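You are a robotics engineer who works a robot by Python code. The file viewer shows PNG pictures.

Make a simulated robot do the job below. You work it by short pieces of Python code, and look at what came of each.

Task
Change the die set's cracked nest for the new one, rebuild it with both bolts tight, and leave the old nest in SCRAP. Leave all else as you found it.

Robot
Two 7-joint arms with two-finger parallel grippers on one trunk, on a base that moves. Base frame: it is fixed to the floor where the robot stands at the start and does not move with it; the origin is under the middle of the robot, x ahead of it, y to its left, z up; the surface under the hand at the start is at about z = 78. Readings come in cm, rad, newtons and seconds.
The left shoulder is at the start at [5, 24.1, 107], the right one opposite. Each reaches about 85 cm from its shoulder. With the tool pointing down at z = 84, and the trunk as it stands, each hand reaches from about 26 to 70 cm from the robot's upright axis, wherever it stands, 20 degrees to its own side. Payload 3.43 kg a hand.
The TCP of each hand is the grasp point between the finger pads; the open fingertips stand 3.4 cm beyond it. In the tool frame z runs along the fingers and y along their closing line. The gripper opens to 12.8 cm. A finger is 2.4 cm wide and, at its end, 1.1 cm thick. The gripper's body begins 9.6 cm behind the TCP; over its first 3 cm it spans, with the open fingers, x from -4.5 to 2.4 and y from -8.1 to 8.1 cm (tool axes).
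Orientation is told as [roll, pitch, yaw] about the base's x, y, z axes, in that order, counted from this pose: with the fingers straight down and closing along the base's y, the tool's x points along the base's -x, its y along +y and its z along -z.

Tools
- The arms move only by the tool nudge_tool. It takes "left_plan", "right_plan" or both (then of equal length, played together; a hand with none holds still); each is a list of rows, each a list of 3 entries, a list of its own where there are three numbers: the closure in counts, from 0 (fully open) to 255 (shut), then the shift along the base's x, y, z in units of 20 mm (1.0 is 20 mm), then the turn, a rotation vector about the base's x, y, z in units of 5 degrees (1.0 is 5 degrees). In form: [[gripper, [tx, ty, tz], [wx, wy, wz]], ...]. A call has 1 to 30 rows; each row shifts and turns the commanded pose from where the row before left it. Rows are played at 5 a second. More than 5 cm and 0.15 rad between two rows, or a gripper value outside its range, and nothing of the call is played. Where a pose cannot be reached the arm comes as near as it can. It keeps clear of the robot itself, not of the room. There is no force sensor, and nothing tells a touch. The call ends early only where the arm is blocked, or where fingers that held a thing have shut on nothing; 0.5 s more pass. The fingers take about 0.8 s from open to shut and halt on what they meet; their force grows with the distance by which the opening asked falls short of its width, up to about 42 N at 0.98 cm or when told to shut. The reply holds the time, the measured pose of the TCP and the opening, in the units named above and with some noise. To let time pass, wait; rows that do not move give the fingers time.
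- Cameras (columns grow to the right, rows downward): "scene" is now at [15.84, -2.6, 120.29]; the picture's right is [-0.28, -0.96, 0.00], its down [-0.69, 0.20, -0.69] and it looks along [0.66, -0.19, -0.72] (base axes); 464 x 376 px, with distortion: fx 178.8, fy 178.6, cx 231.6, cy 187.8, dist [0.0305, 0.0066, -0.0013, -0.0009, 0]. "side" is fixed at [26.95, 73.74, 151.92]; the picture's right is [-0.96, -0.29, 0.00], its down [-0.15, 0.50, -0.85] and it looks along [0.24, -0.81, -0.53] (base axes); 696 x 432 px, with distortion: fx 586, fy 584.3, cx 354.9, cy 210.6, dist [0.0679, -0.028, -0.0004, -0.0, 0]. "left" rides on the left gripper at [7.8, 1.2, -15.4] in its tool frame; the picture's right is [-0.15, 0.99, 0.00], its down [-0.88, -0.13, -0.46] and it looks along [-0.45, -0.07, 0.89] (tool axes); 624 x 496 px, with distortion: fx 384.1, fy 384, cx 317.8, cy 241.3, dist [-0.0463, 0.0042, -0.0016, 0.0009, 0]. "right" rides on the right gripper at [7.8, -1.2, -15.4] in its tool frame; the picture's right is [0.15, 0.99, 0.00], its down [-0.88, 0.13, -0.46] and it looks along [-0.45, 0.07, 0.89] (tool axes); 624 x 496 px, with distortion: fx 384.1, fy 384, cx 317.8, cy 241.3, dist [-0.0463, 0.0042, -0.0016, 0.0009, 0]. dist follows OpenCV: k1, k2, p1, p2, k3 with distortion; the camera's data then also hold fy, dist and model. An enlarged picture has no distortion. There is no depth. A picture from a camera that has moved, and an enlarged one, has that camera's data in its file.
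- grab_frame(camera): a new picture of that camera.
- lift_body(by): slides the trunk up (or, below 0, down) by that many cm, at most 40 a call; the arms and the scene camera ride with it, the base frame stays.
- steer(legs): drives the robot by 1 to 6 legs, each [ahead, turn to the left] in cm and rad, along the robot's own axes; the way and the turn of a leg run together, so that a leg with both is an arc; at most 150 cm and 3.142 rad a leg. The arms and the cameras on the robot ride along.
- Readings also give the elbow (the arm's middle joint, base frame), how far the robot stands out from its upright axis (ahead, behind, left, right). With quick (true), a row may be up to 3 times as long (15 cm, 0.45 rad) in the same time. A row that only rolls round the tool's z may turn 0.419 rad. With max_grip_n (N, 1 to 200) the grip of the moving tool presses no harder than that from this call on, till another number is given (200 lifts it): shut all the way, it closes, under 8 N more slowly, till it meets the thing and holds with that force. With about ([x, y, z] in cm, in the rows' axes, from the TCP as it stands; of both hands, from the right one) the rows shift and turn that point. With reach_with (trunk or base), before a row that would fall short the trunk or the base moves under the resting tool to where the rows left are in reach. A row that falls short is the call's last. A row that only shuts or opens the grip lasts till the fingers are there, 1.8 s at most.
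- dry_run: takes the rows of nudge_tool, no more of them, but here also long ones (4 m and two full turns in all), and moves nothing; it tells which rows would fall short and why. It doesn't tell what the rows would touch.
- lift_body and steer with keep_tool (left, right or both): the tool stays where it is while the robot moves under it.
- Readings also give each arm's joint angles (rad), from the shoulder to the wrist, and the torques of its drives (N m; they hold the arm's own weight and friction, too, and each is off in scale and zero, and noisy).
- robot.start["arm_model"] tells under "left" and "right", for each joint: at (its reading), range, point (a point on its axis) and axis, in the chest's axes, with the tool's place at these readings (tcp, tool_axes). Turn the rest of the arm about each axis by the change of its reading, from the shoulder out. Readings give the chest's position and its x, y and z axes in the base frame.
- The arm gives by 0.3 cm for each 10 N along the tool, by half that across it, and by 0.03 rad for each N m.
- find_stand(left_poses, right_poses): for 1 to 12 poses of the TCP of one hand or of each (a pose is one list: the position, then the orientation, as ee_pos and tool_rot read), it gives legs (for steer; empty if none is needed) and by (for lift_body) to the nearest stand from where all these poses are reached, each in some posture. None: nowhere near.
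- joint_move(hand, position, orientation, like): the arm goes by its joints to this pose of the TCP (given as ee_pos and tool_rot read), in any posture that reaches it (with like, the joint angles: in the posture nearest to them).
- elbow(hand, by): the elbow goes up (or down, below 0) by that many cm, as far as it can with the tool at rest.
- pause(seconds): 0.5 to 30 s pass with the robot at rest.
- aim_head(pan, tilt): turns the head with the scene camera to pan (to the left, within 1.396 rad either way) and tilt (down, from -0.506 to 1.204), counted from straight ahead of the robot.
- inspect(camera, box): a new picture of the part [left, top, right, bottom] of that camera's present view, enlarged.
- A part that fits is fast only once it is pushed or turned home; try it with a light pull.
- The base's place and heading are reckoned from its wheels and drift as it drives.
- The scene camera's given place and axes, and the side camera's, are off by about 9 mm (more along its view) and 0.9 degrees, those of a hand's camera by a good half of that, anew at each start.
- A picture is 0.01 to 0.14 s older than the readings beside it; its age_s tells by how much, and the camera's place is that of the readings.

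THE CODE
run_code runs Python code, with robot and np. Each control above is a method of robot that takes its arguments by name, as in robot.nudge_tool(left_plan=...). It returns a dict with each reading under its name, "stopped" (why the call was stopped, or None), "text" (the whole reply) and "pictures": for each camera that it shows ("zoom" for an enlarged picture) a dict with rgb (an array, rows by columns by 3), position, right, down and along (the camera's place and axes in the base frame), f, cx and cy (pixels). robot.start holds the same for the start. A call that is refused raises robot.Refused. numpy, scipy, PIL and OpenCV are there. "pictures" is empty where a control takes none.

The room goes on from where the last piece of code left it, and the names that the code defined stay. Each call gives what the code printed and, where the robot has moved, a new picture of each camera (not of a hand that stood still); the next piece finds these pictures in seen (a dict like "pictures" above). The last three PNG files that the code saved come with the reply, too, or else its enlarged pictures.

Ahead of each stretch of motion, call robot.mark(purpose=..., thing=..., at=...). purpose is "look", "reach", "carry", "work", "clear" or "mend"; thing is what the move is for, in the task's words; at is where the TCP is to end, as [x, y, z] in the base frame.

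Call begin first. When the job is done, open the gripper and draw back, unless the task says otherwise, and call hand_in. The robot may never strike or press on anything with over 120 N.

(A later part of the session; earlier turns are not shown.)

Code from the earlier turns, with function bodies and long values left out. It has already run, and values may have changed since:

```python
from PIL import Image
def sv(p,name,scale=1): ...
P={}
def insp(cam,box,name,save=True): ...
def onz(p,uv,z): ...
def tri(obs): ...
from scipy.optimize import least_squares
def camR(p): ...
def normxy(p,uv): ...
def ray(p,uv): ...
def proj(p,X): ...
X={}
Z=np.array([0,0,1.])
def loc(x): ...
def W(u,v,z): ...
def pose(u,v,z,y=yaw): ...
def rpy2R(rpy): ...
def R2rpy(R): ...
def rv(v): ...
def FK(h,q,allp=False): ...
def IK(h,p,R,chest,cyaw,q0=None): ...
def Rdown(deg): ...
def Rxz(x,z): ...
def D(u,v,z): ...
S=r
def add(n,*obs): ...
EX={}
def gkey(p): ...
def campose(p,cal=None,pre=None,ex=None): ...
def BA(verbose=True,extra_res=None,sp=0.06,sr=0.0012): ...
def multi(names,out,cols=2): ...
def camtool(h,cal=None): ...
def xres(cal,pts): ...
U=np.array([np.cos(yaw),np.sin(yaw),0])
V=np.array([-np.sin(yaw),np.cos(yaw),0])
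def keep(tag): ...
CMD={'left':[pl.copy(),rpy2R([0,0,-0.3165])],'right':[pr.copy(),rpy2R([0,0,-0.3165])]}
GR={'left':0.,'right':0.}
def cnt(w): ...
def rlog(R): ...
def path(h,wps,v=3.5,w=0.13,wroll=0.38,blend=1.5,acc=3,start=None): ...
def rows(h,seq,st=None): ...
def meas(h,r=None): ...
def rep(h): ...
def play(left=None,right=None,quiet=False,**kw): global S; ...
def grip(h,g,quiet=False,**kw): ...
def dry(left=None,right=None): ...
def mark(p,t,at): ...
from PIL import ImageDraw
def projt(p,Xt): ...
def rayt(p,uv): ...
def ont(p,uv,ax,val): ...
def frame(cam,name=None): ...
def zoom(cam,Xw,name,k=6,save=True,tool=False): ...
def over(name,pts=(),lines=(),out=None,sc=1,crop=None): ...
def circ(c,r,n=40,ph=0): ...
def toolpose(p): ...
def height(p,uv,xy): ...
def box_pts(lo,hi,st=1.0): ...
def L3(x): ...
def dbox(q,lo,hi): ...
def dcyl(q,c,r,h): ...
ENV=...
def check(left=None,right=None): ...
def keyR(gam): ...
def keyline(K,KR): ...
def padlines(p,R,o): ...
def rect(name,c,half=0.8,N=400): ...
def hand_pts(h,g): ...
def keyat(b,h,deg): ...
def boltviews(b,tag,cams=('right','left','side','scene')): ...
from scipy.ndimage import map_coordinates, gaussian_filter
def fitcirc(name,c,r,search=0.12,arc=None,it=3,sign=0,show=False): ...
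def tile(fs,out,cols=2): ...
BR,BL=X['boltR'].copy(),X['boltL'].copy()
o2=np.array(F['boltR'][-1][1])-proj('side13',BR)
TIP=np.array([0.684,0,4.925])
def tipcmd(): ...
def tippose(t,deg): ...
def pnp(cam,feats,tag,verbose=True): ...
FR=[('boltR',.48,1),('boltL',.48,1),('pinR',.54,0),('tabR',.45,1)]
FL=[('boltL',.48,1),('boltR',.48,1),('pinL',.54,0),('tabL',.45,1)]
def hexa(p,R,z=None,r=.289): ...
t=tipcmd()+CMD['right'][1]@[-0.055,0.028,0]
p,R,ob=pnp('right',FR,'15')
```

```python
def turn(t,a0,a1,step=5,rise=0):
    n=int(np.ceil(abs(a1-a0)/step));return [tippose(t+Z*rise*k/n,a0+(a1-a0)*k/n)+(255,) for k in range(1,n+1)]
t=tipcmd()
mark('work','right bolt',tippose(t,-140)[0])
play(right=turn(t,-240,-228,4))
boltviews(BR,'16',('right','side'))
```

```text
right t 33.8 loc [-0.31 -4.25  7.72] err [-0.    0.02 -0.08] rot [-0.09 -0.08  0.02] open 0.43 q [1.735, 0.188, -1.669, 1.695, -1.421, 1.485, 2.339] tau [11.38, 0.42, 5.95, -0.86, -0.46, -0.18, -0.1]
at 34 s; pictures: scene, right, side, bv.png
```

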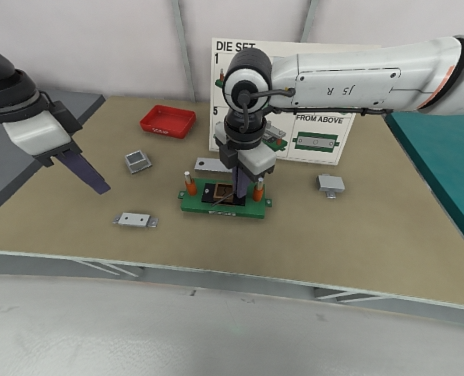

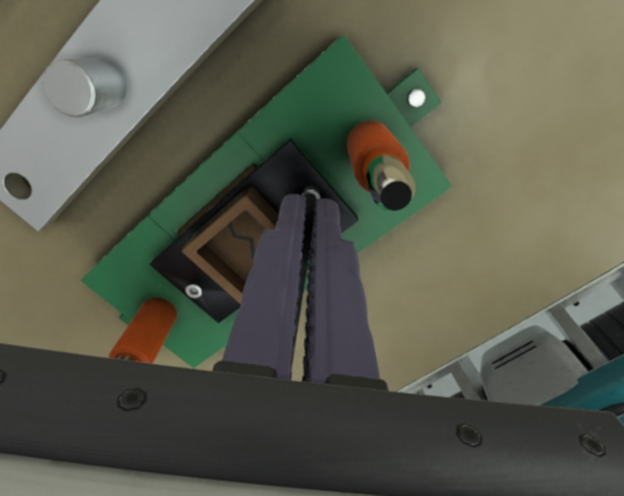

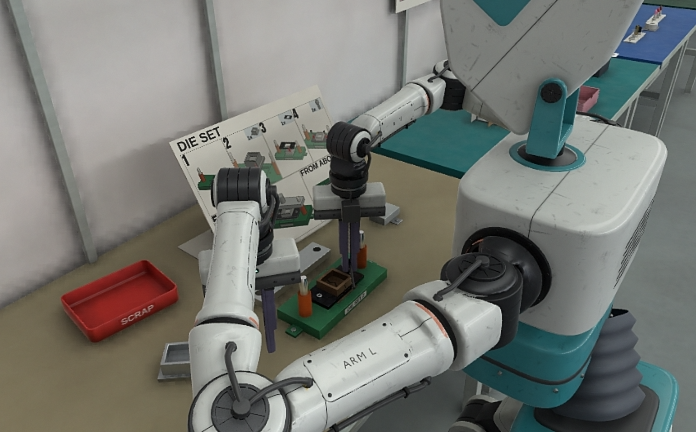

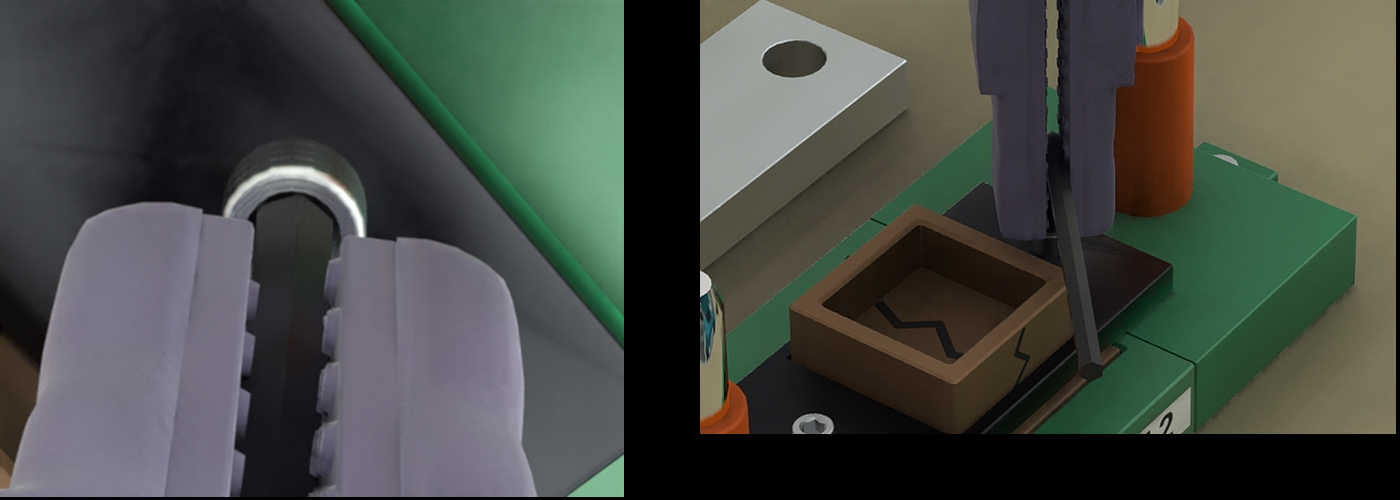

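```python
play(right=turn(t,-228,-212,4))
boltviews(BR,'17',('right','side'));over('right17',crop=(220,130,410,320),sc=4,out='b')
```

```text
right t 34.8 loc [-0.47 -4.37  7.83] err [-0.04  0.05  0.03] rot [ 0.08  0.02 -0.39] open 0.43 q [1.723, 0.197, -1.656, 1.703, -1.429, 1.494, 2.065] tau [11.9, 1.22, 6.17, -0.75, -0.33, 0.13, -0.1]
at 35 s; pictures: scene, right, side, bv.png, b.png
```

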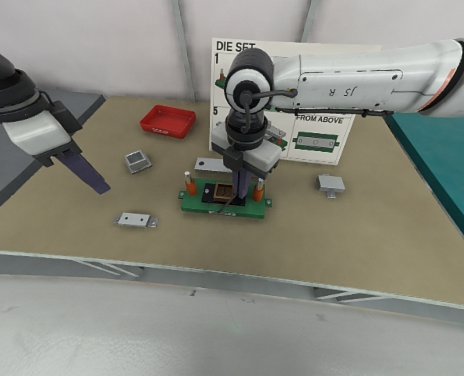

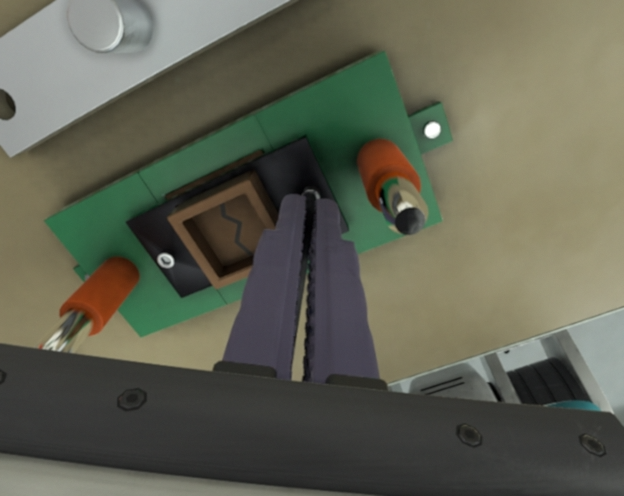

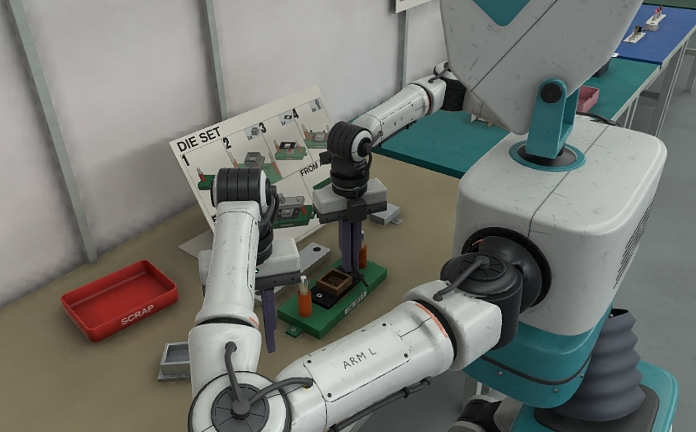

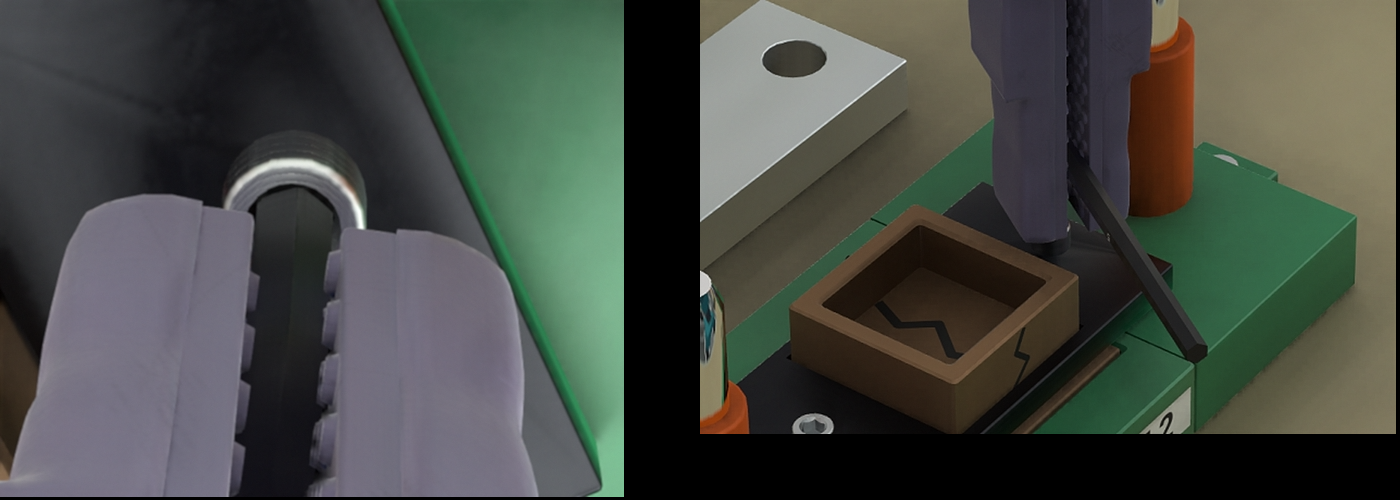

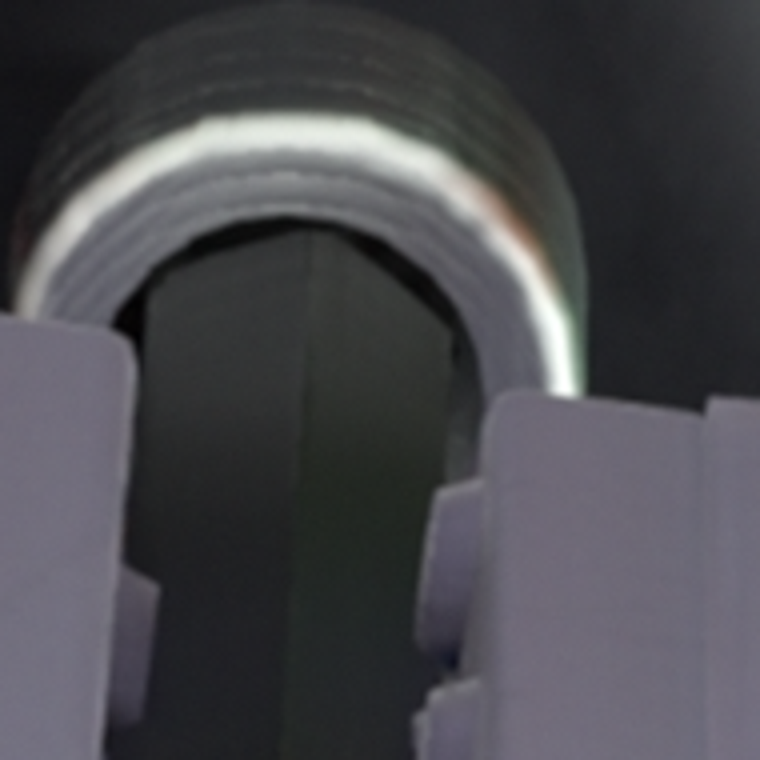

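```python
sq=turn(t,-212,-138,7.5,0.03);check(right=sq)
play(right=sq)
boltviews(BR,'18',('right','side'))
t=tipcmd()
mark('clear','right bolt',tippose(t+Z*2.4,-140)[0])
play(right=path('right',[tippose(t+Z*.15,-140)+(255,0.3),tippose(t+Z*2.4,-140)+(255,1.0)]))
p,R,ob=pnp('right',FR[:1]+FR[2:]+FR[1:2],'19');print('bolt-tip',R.T@(BR-p)-TIP)
boltviews(BR,'19',('right','side'))
def hexview(names,b,out='hex.png',a0=0):
    im=Image.fromarray(np.hstack([rect(n,fitcirc(n,b,.48,sign=1)[0],0.6,500) for n in names]));d=ImageDraw.Draw(im)
    for i in range(len(names)):
        ox=500*i
        for a in range(0,360,10):
            r0=200 if a%60==0 else 230;aa=np.radians(a+a0);d.line([ox+249.5-np.sin(aa)*r0,249.5-np.cos(aa)*r0,ox+249.5-np.sin(aa)*245,249.5-np.cos(aa)*245],fill=(255,0,0))
    im.save(out)
hexview(['right19'],BR)
```

```text
clear 10 {'rf-table': (2.7, 0), 'rf-base': (0.65, 0), 'rf-pins': (0.55, 9), 'rf-nest': (0.55, 0), 'hands': (13.51, 2)}
right t 37.3 loc [-0.54 -5.16  7.78] err [-0.18  0.07 -0.05] rot [-0.18 -0.23 -0.24] open 0.43 q [1.679, 0.223, -1.607, 1.723, -1.47, 1.545, 0.773] tau [11.51, 0.5, 5.9, -0.28, -0.5, -0.17, -0.08]
right t 38.6 loc [-0.39 -5.16 10.05] err [-0.01  0.07 -0.18] rot [-0.02 -0.24  0.15] open 0.43 q [1.712, 0.223, -1.578, 1.714, -1.435, 1.578, 0.798] tau [14.21, 0.38, 8.08, -0.18, 0.08, 0.1, 0.04]
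pnp right [-0.4  -5.15 10.15] vs cmd [-0.026  0.07  -0.076] [-0.21 -0.12  0.17] res 0.8
bolt-tip [-0.06  -0.08   1.789]
at 39 s; pictures: scene, right, side, bv.png, hex.png
```

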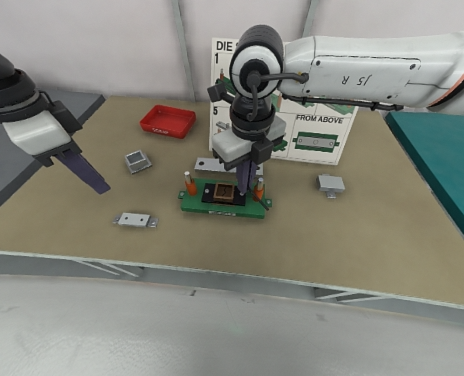

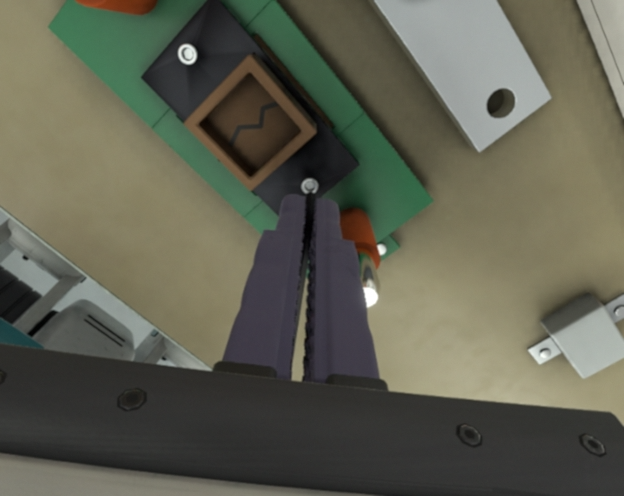

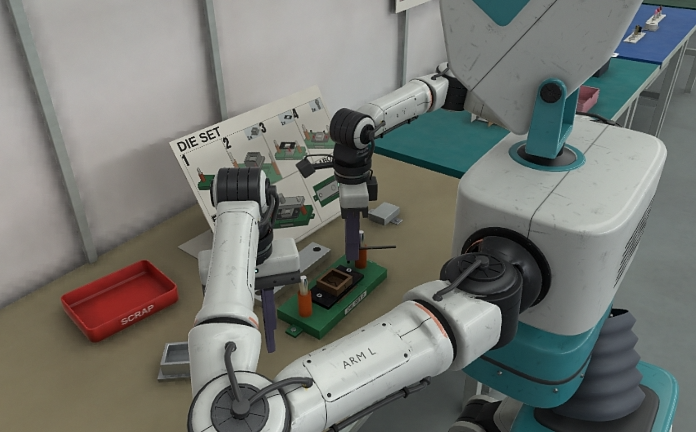

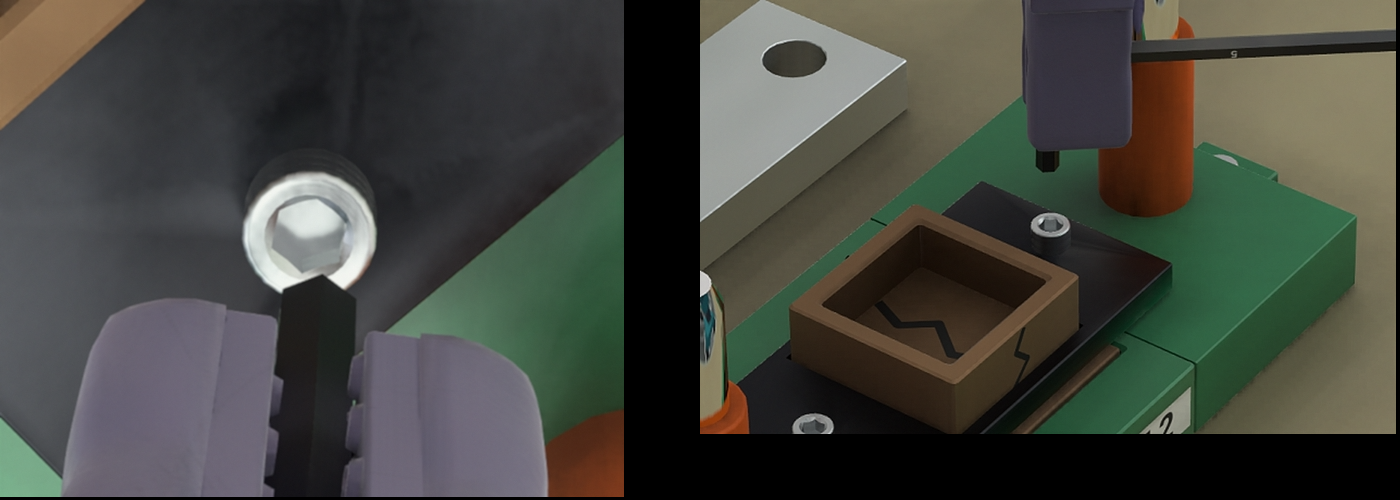

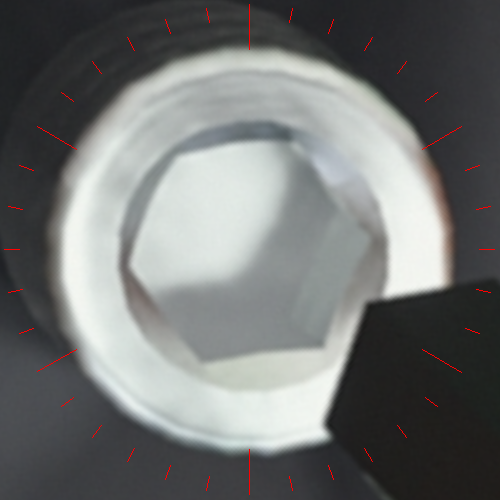

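```python
OFFR=D(-0.1,0.07,0.09)
t=BL+Z*0.3-OFFR
sq=path('right',[tippose(tipcmd()+Z*.5+V*1.5,-146)+(255,2),tippose(t+Z*2.0,-180)+(255,2.0),tippose(t,-180)+(255,0.7)]);check(right=sq)
mark('carry','hex key to left bolt',sq[-1][0])
play(right=sq)
p,R,ob=pnp('right',FL,'20');print('bolt-tip',R.T@(BL-p)-TIP)
boltviews(BL,'20',('right','side'))
def tipcheck(tag,b):
    over('side'+tag,[],[proj('side'+tag,hexa(p,R)),proj('side'+tag,circ(b,.48))],crop=(300,175,400,265),sc=7,out='a')
    over('right'+tag,[],[proj('right'+tag,hexa(p,R)),proj('right'+tag,circ(b,.48))],crop=(220,130,410,320),sc=3.3,out='b')
    tile(['a','b'],'c.png');import os;os.remove('a.png');os.remove('b.png')
tipcheck('20',BL)
```

```text
clear 10 {'rf-pins': (1.24, 0), 'rf-nest': (0.71, 4), 'hands': (5.01, 9), 'rf-base': (1.42, 9)}
right t 40.9 loc [-0.55  4.68  8.39] err [-0.03  0.08 -0.18] rot [-0.17  0.06  0.21] open 0.43 q [1.709, -0.096, -1.625, 1.401, -1.424, 1.529, 1.494] tau [13.52, 1.36, 7.45, -0.82, -0.06, 0.0, -0.04]
skip tabL 0.41825863916704936 0.7916666666666666
pnp right [-0.61  4.64  8.47] vs cmd [-0.088  0.031 -0.103] [ 0.04 -0.14  0.29] res 2.0
bolt-tip [-0.023 -0.029  0.108]
at 41 s; pictures: scene, right, side, bv.png, c.png
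```

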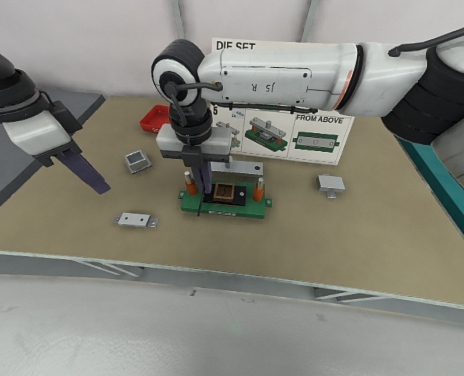

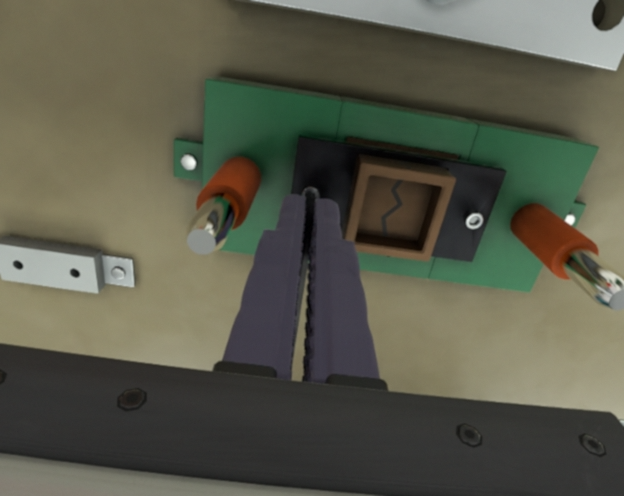

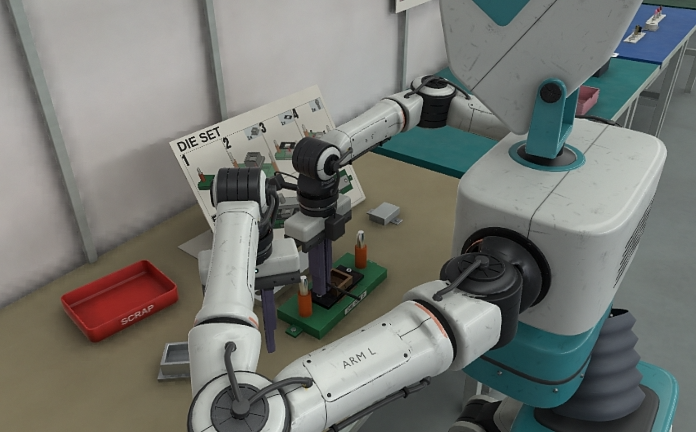

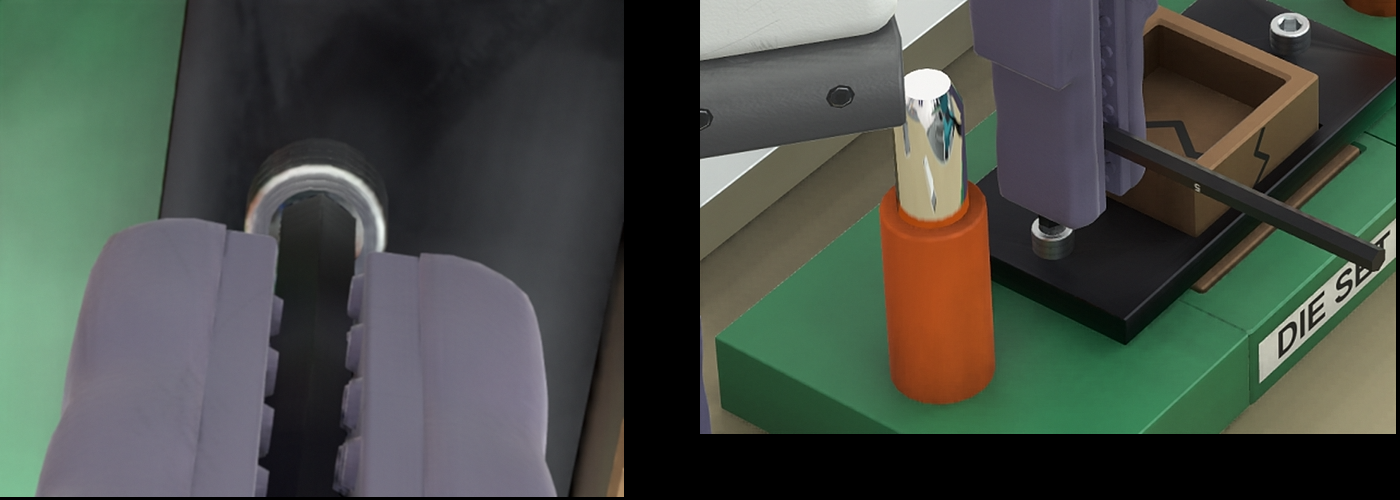

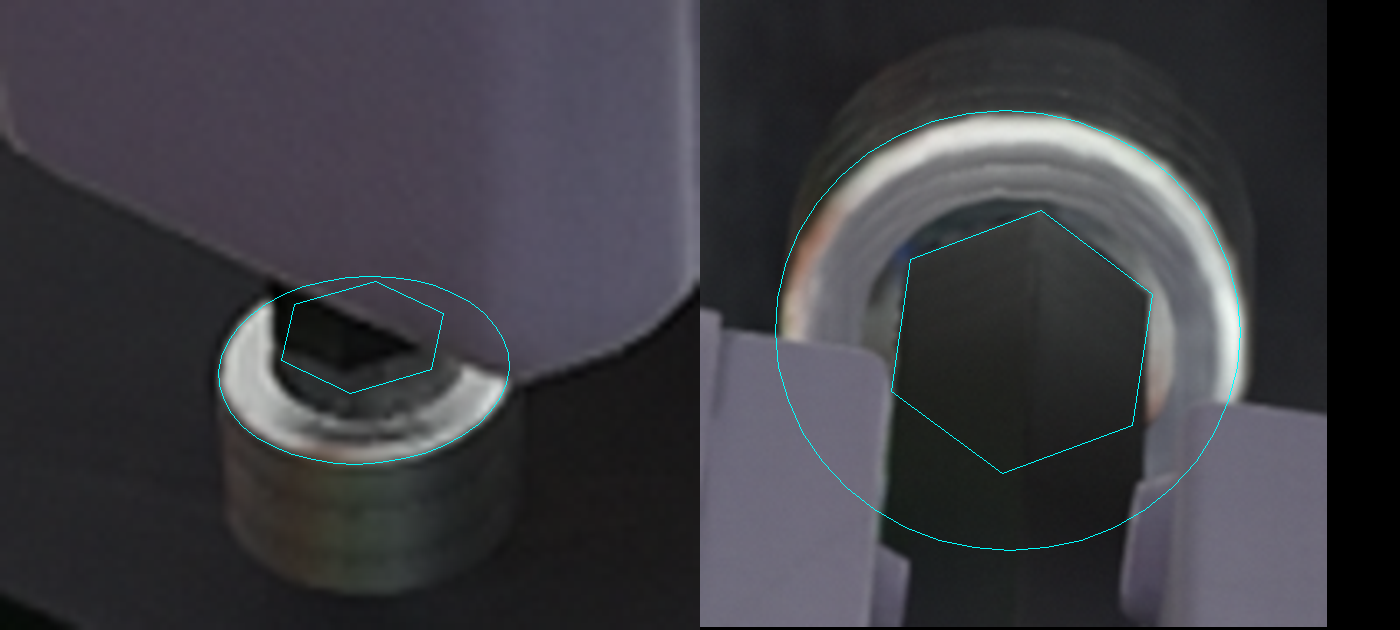

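```python
t=tipcmd()+CMD['right'][1]@[-0.055,-0.008,0]
mark('work','left bolt',tippose(t-Z*.65,-75)[0])
play(right=path('right',[tippose(t-Z*0.05,-180)+(255,0.1),tippose(t-Z*0.68,-180)+(255,0.2)]))
FL=[('boltL',.48,1),('pinL',.54,0),('tabL',.44,1),('holeR',.36,-1)]
p,R,ob=pnp('right',FL,'21');d=R.T@(BL-p)-TIP;print('bolt-tip',d)
boltviews(BL,'21',('right','side'))
if d[2]<-0.2: play(right=turn(tipcmd(),-180,-173,2.4))
```

```text
right t 42.3 loc [-0.53  4.65  7.84] err [ 0.04  0.03 -0.05] rot [-0.06  0.06  0.21] open 0.43 q [1.7, -0.096, -1.632, 1.408, -1.431, 1.52, 1.499] tau [11.69, 0.65, 5.8, -0.43, -0.12, -0.1, -0.02]
pnp right [-0.69  4.64  7.94] vs cmd [-0.114  0.02   0.052] [ 0.07 -0.44  0.19] res 2.4
bolt-tip [ 0.038 -0.023 -0.413]
right t 43.2 loc [-0.63  4.58  7.86] err [-0.07  0.05 -0.03] rot [-0.11 -0.07 -0.38] open 0.43 q [1.698, -0.094, -1.628, 1.412, -1.436, 1.524, 1.388] tau [11.39, -0.02, 6.4, -0.19, 0.33, 0.0, -0.08]
at 43 s; pictures: scene, right, side, bv.png
```

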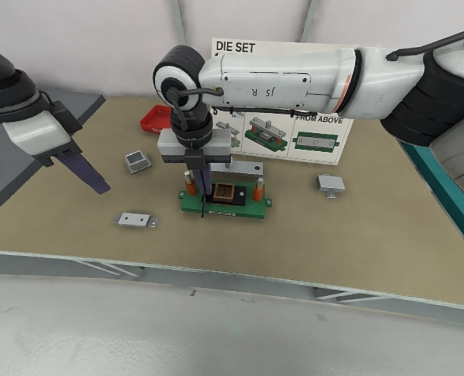

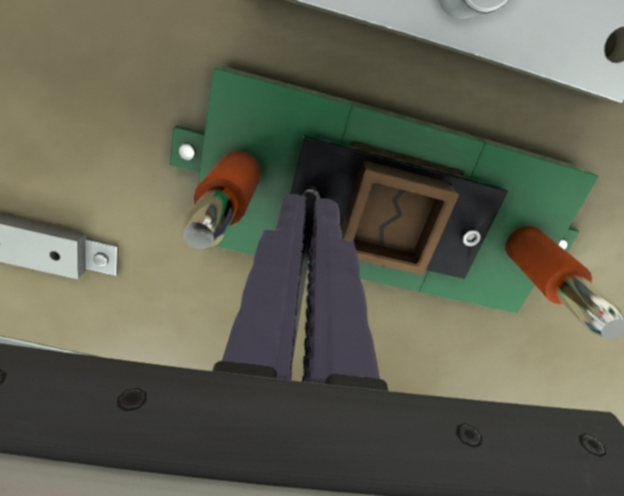

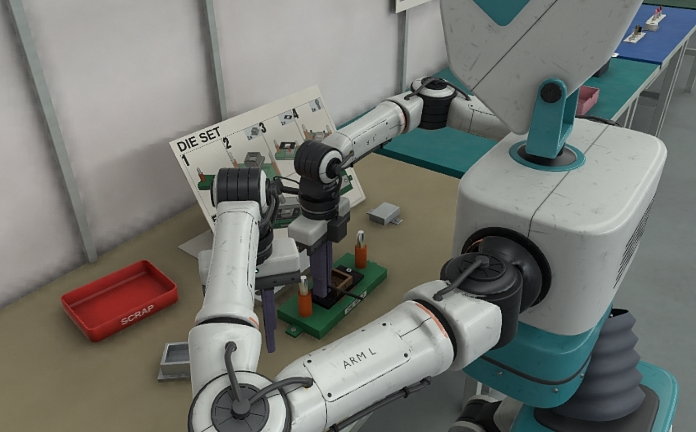

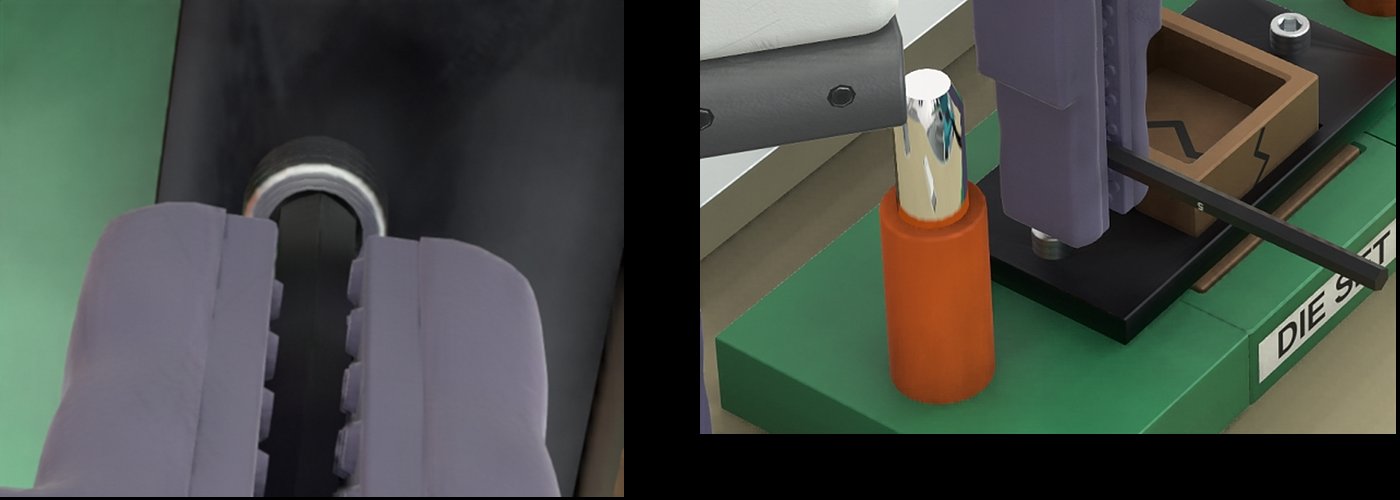

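```python
t=tipcmd()
for e in(-100,-90,-78): check(right=turn(t,-173,e,7.5,0.03))
```

```text
clear 10 {'rf-table': (2.79, 0), 'rf-base': (0.74, 0), 'rf-pins': (1.45, 1), 'rf-nest': (-0.02, 6), 'hands': (5.23, 9)}
clear 12 {'rf-table': (2.79, 0), 'rf-base': (0.74, 0), 'rf-pins': (1.45, 1), 'rf-nest': (-0.01, 7), 'hands': (4.07, 11)}
clear 13 {'rf-table': (2.79, 0), 'rf-base': (0.74, 0), 'rf-pins': (1.44, 0), 'rf-nest': (-0.02, 6), 'hands': (3.14, 12)}
at 43 s; pictures: none, as the robot has not moved
```

```python
ENV['nest']=lambda q:dbox(q,[-2.48,-2.48,0],[2.48,2.48,4.42])
play(right=turn(t,-173,-84,7.5,0.1))
t=tipcmd()
mark('clear','left bolt',tippose(t+Z*2.6,-86)[0])
play(right=path('right',[tippose(t+Z*.15,-86)+(255,0.3),tippose(t+Z*2.6,-86)+(255,1.0)]))
boltviews(BL,'22',('right','side'));hexview(['right22'],BL)
```

```text
right t 45.9 loc [0.09 3.92 7.84] err [-0.1  -0.02 -0.15] rot [-0.12  0.05 -0.16] open 0.43 q [1.658, -0.075, -1.587, 1.401, -1.48, 1.566, -0.192] tau [12.28, -0.5, 6.73, 0.16, 0.37, 0.04, -0.06]
right t 47.5 loc [ 0.18  4.06 10.37] err [ 0.02  0.13 -0.22] rot [-0.11 -0.12 -0.1 ] open 0.43 q [1.7, -0.077, -1.553, 1.396, -1.447, 1.602, -0.157] tau [13.28, 0.92, 7.4, -0.47, 0.01, -0.01, -0.02]
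at 48 s; pictures: scene, right, side, bv.png, hex.png
```

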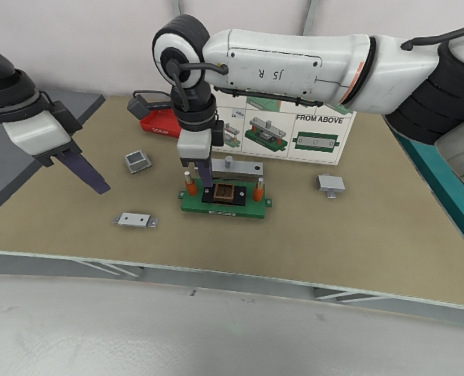

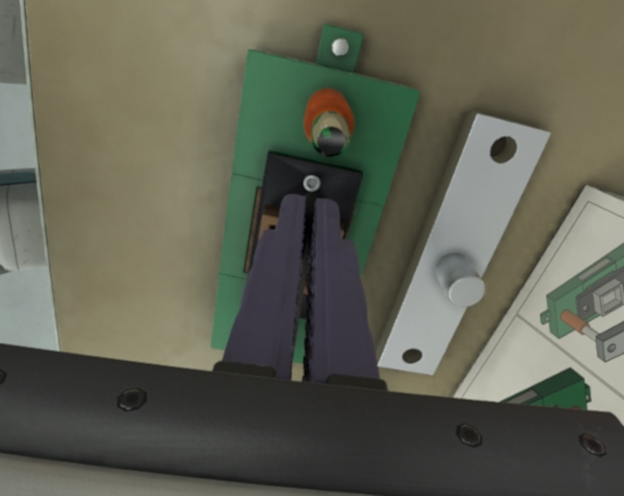

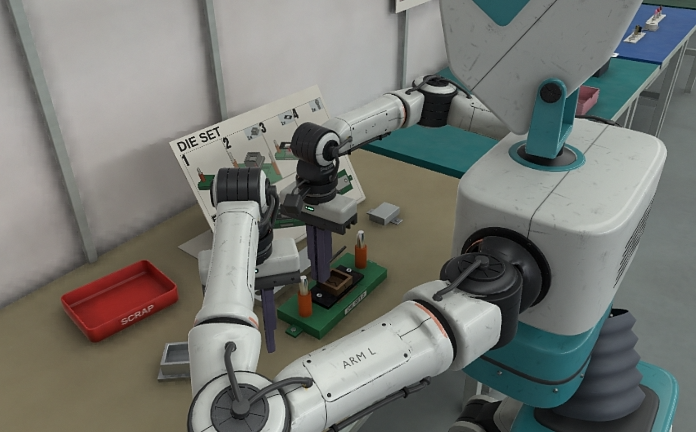

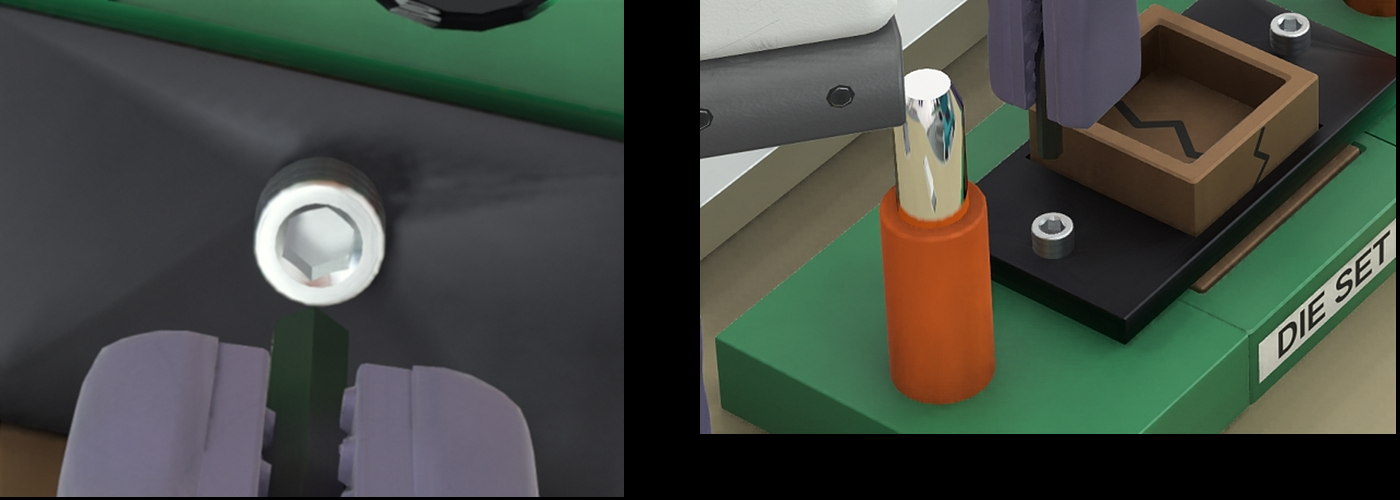

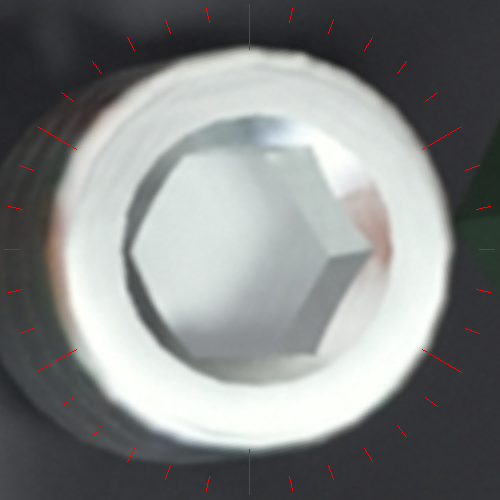

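```python
RWAIT=(W(0,-25.5,12.5),rv(U*np.radians(25))@Rdown(-180));print(RWAIT[1][:,2]@V)
rp=path('right',[(W(-3.5,0,11.8),Rdown(-125),255),(W(-5,-9,12.3),Rdown(-160),255),RWAIT+(255,)],w=0.145)
Y0=-58
lp=[(CMD['left'][0],CMD['left'][1],GR['left'])]*6+path('left',[(W(-4.5,9,13),Rdown(-50),cnt(1.6),3),(W(-0.3,4.75,10),Rdown(Y0),cnt(1.45),2),(BL+Z*4.0,None,cnt(1.45),1.0)])
check(lp,rp);dry(lp,rp)
```

```text
0.4226182617406994
clear 20 {'rf-pins': (2.53, 9), 'rf-nest': (1.57, 1), 'hands': (3.99, 0), 'lf-pins': (0.17, 15), 'lf-nest': (0.21, 19), 'lf-base': (1.99, 19)}
20 rows: every row is in reach
at 48 s; pictures: scene, side
```

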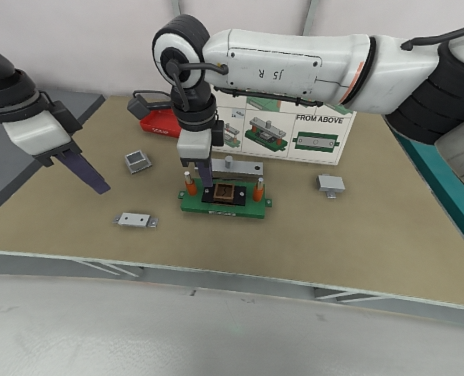

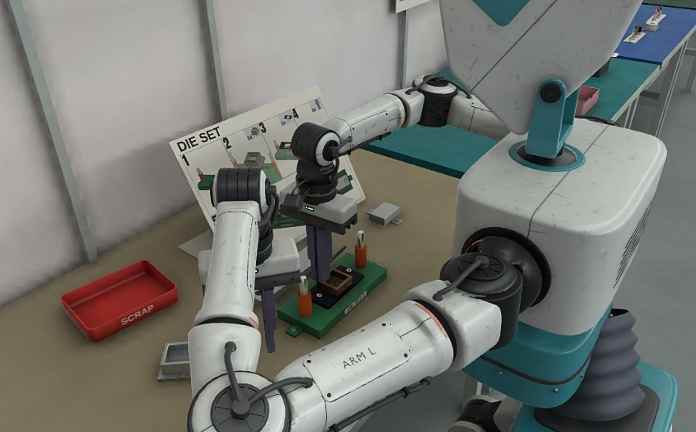

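```python
lp=[(CMD['left'][0],CMD['left'][1],GR['left'])]*6+path('left',[(W(-4.8,6.5,13.5),Rdown(-50),cnt(1.4),3),(W(-0.3,4.5,11),Rdown(Y0),cnt(1.4),2),(BL+Z*4.0,None,cnt(1.4),1.0)])
check(lp,rp)
mark('reach','left bolt',BL+Z*2.95)
play(lp,rp)
BL1=BL+Z*0.025;X['boltL1']=BL1;X['boltR1']=BR+Z*0.027
p,R,ob=pnp('left',[('boltL1',.48,1),('pinL',.54,0),('tabL',.44,1),('boltR1',.48,1)],'23');print('bolt in tool',R.T@(BL1-p))
boltviews(BL,'23')
```

```text
clear 21 {'rf-pins': (2.53, 9), 'rf-nest': (1.57, 1), 'hands': (3.99, 0), 'lf-pins': (1.09, 16), 'lf-nest': (0.21, 19), 'lf-base': (1.99, 20)}
left t 52.2 loc [0.2  4.85 7.4 ] err [ 0.13  0.17 -0.04] rot [ 0.01 -0.13  0.03] open 1.35 q [1.48, 0.571, -1.398, 1.937, -1.602, 1.714, -2.805] tau [9.78, 0.19, 8.93, 0.55, -0.04, -0.06, 0.01]
right t 52.2 loc [  0.01 -25.59  12.24] err [ 0.01 -0.09 -0.26] rot [-0.19 -0.34 -0.08] open 0.43 q [1.614, 1.147, -1.464, 2.033, -1.222, 1.353, 0.887] tau [10.44, -0.59, 7.37, -0.38, 0.31, -0.35, -0.03]
pnp left [0.04 4.83 7.8 ] vs cmd [-0.026  0.151  0.369] [-0.34 -0.21 -0.49] res 11.9
bolt in tool [-0.113 -0.067  4.344]
at 52 s; pictures: scene, right, left, side, bv.png
```

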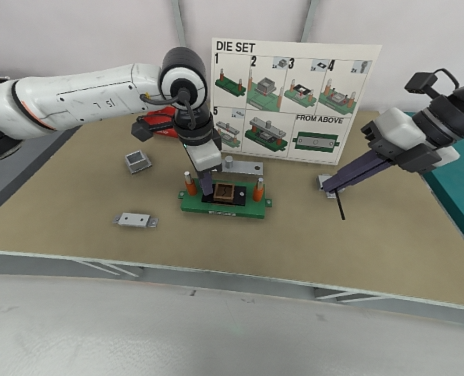

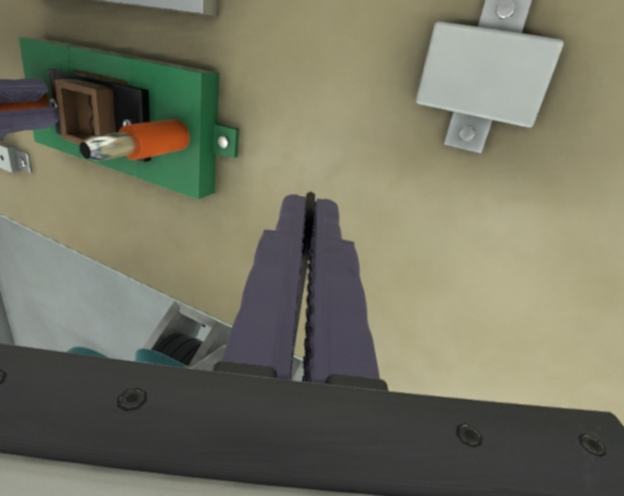

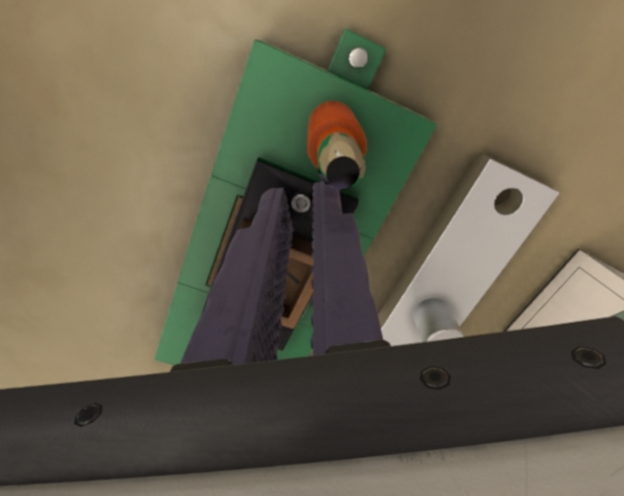

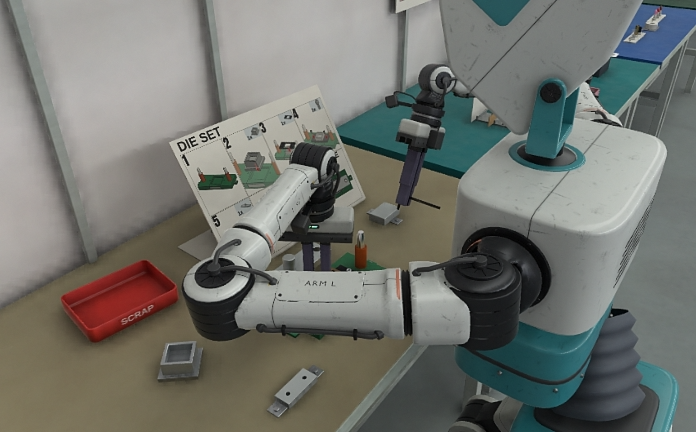

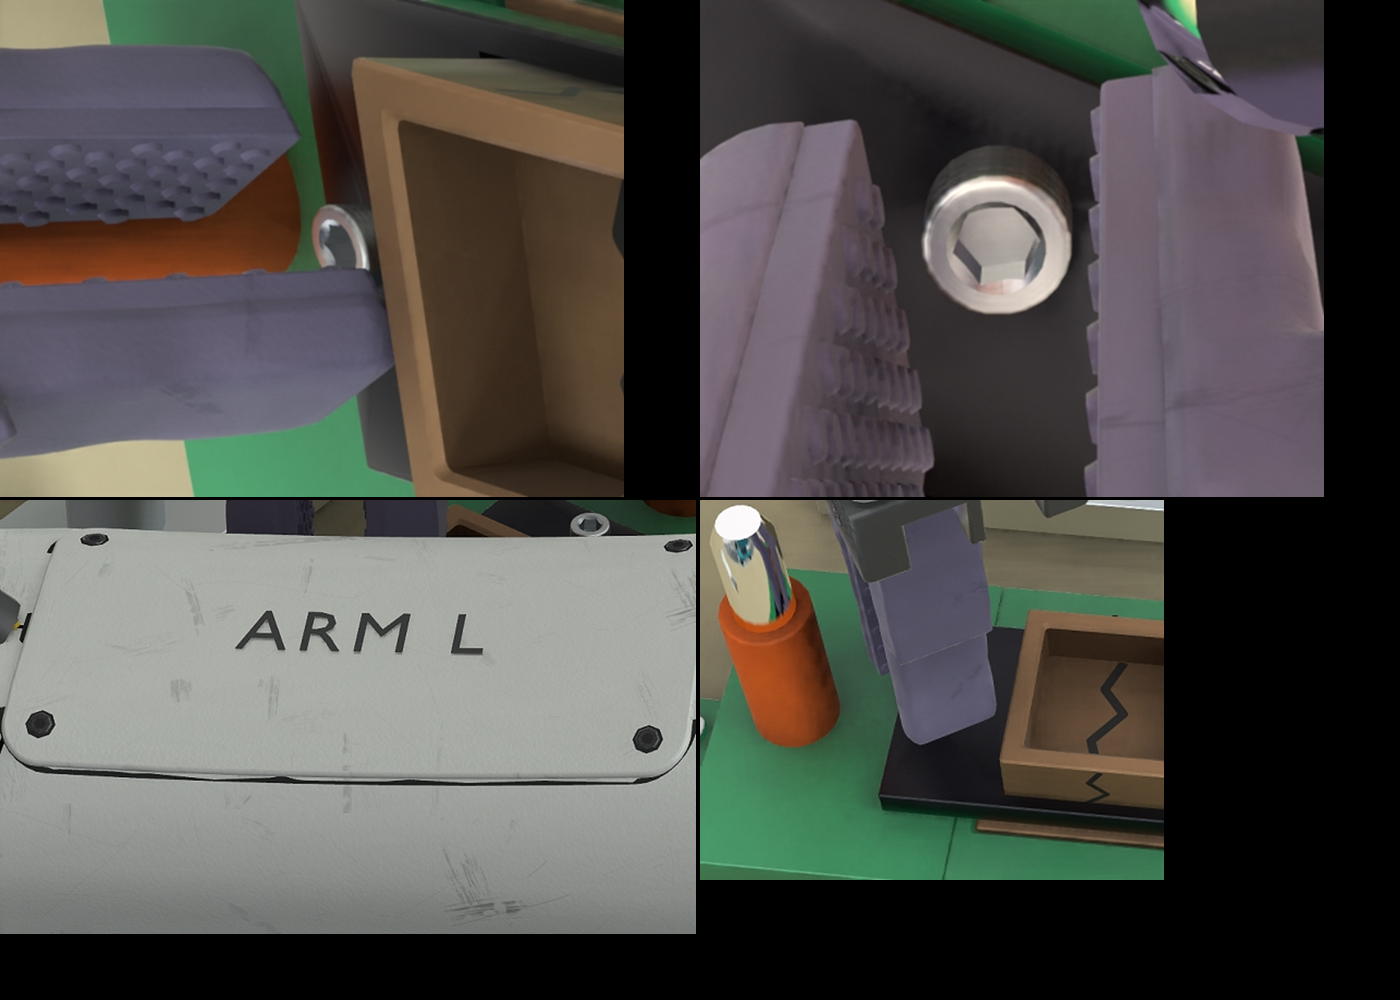

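```python
BC=[X['baseFRtop'],X['baseFLtop'],X['baseBLtop']];BC.append(BC[0]+BC[2]-BC[1]);BC=np.array(BC);print(L3(BC))
ZB=X['baseFLbot'][2]
def hidden(cam,x,p):
    """is world point x hidden from the hand camera by that hand's fingers or body, or outside the view"""
    uv=proj(p,x)
    if not(12<uv[0]<612 and 12<uv[1]<330): return True
    tp,tR=toolpose(p);xt=tR.T@(x-tp);o=camtool(cam)[0];g=S[cam+'_opening']/2
    q=o+np.linspace(0,1,150)[:,None]*(xt-o)
    return bool(np.any((abs(q[:,0])<1.4)&(abs(q[:,1])>g-.2)&(abs(q[:,1])<g+np.where(q[:,2]>0,1.35,1.9))&(q[:,2]<3.6)))
def base_edges(cam,tag):
    p=frame(cam);o=campose(p)[0];ob=[]
    for i in range(4):
        for j in((i+1)%4,(i-1)%4):
            a,b=BC[i].copy(),BC[j].copy();d=(b-a)/np.linalg.norm(b-a);nrm=np.cross(d,Z);nrm*=np.sign(nrm@(a-BC.mean(0)))
            side=(o-a)@nrm
            if abs(side)<1: continue
            if side>0: a[2]=b[2]=ZB
            pts=[a+d*s for s in np.linspace(0.3,2.2,8)];pts=[x for x in pts if not hidden(cam,x,p)]
            if len(pts)<4: continue
            n=f'{cam}{tag}e{i}{j}';zoom(cam,np.mean(pts,0),n,6,False);im=gaussian_filter(P[n]['rgb'].astype(float),(1,1,0));gm=(im[...,1]-im[...,0])
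            ss=np.linspace(-.4,.4,161);got=[]
            for x in pts:
                q=proj(n,x+ss[:,None]*nrm);v=map_coordinates(gm,[q[:,1],q[:,0]],order=1,mode='nearest');gd=v[:-6]-v[6:];k=gd.argmax()
                if gd[k]>10 and v[max(k-6,0)]>12 and v[min(k+12,160)]<6: got.append((n,x,d,q[k+3],ss[k+3]))
            if len(got)>=4:
                m=np.median([g[4] for g in got]);ob+=[g for g in got if abs(g[4]-m)<0.025]
    return ob
CIRC={'pinL':(.54,0),'pinR':(.54,0),'tabL':(.44,1),'tabR':(.44,1),'holeL':(.36,-1),'holeR':(.36,-1)}
def pnp(cam,feats,tag,verbose=True):
    ob=[];p=frame(cam);g=gkey(p);EX.pop(g,None)
    feats=list(feats)+[(k,)+v for k,v in CIRC.items() if not hidden(cam,X[k],p) and k not in [f[0] for f in feats]]
    for k,r0,sg in feats:
        x=X[k];n=f'{cam}{tag}{k}';zoom(cam,x,n,6,False);c,r,uv,q=fitcirc(n,x,r0,sign=sg)
        if q>0.35 and abs(r-r0)<0.03: ob.append((n,x,uv,k))
    eb=base_edges(cam,tag)
    def f(e):
        EX[g]=e;r=[(proj(n,x)-uv)/1.0 for n,x,uv,k in ob];re=[]
        for n,x,d,uv,_ in eb:
            a,b=proj(n,[x,x+d*.2]);t_=(b-a)/np.linalg.norm(b-a);re.append((t_[0]*(uv-a)[1]-t_[1]*(uv-a)[0])/3.5)
        return np.r_[np.concatenate(r) if r else [],re,e/([.12]*3+[.002]*3)]
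    so=least_squares(f,np.zeros(6),x_scale=[.1]*3+[.002]*3,loss='soft_l1',f_scale=1.0)
    so=least_squares(f,so.x,x_scale=[.1]*3+[.002]*3,loss='cauchy',f_scale=2.0);f(so.x)
    tp,R=toolpose(p);d=tp-CMD[cam][0];e=np.degrees(rlog(R@CMD[cam][1].T))
    if verbose: print('pnp',cam,loc(tp),'vs cmd',np.round([d@U,d@V,d[2]],3),np.round([e@U,e@V,e[2]],2),{k:round(float(np.linalg.norm(proj(n,x)-uv)),1) for n,x,uv,k in ob},'edges',len(eb),round(float(np.std(so.fun[2*len(ob):-6])*3.5),1) if eb else None)
    return tp,R,{k:(n,uv) for n,x,uv,k in ob}
p,R,ob=pnp('left',[('boltL1',.48,1)],'23');print('bolt in tool',R.T@(BL1-p))
pr_,Rr_,_=pnp('right',[],'23')
over('right23',[],[proj('right23',l) for l in padlines(p,R,1.35)]+[proj('right23',circ(BL1,.48))],out='a')
```

```text
[[ -4.922 -10.948   2.013]
 [ -4.892  10.892   2.013]
 [  4.996  10.882   2.015]
 [  4.966 -10.958   2.015]]
pnp left [0.14 4.75 7.39] vs cmd [ 0.077  0.069 -0.049] [ 0.24 -0.19  0.06] {'boltL1': 2.7, 'pinL': 0.2, 'tabL': 1.1} edges 16 1.3
bolt in tool [-0.025 -0.122  3.926]
pnp right [ -0.16 -25.44  12.22] vs cmd [-0.164  0.063 -0.276] [-0.26 -0.33 -0.06] {'pinR': 0.3, 'tabL': 4.7, 'tabR': 2.6} edges 40 0.9
at 52 s; pictures: a.png
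```

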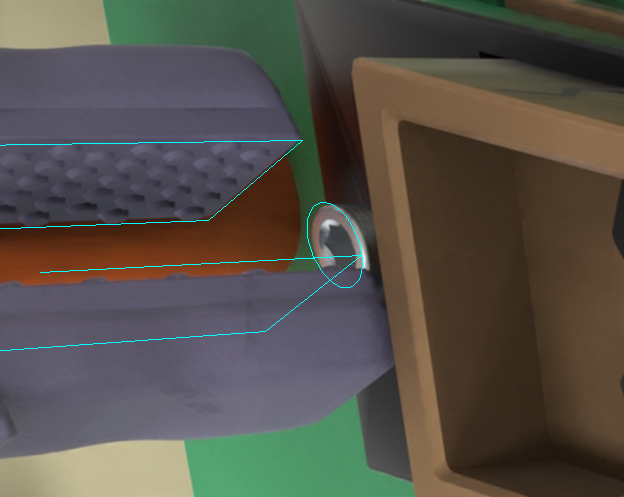

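```python
bp=CMD['left'][0]+CMD['left'][1]@[-0.025,-0.11,0]
play(left=path('left',[(bp-Z*0.3,None,None,0.4),(bp-Z*1.0,None,None,0.4)]))
p,R,ob=pnp('left',[('boltL1',.48,1)],'24');print('bolt in tool',R.T@(BL1-p))
grip('left',255)
p,R,ob=pnp('left',[('boltL1',.48,1)],'25');print('bolt in tool',R.T@(BL1-p))
boltviews(BL,'25',('left','scene'))
```

```text
left t 53.4 loc [0.17 4.64 6.46] err [0.18 0.04 0.02] rot [ 0.01 -0.13  0.03] open 1.35 q [1.463, 0.574, -1.41, 1.943, -1.623, 1.698, -2.803] tau [9.83, 0.2, 9.06, 0.32, 0.01, -0.04, -0.05]
pnp left [0.   4.69 6.47] vs cmd [0.013 0.095 0.031] [ 0.21 -0.23  0.04] {'boltL1': 3.0, 'pinL': 0.4, 'tabL': 1.4} edges 16 1.3
bolt in tool [-0.051  0.033  3.006]
left t 54.2 loc [0.17 4.63 6.45] err [0.19 0.03 0.01] rot [ 0.01 -0.13  0.03] open 0.87 q [1.463, 0.574, -1.41, 1.941, -1.623, 1.698, -2.803] tau [10.09, -0.31, 9.13, 0.42, 0.02, 0.05, -0.02]
pnp left [0.02 4.72 6.42] vs cmd [ 0.031  0.123 -0.016] [ 0.18 -0.19 -0.06] {'boltL1': 3.2, 'pinL': 0.3, 'tabL': 1.6} edges 16 1.5
bolt in tool [-0.065  0.005  2.959]
at 54 s; pictures: scene, left, side, bv.png
```

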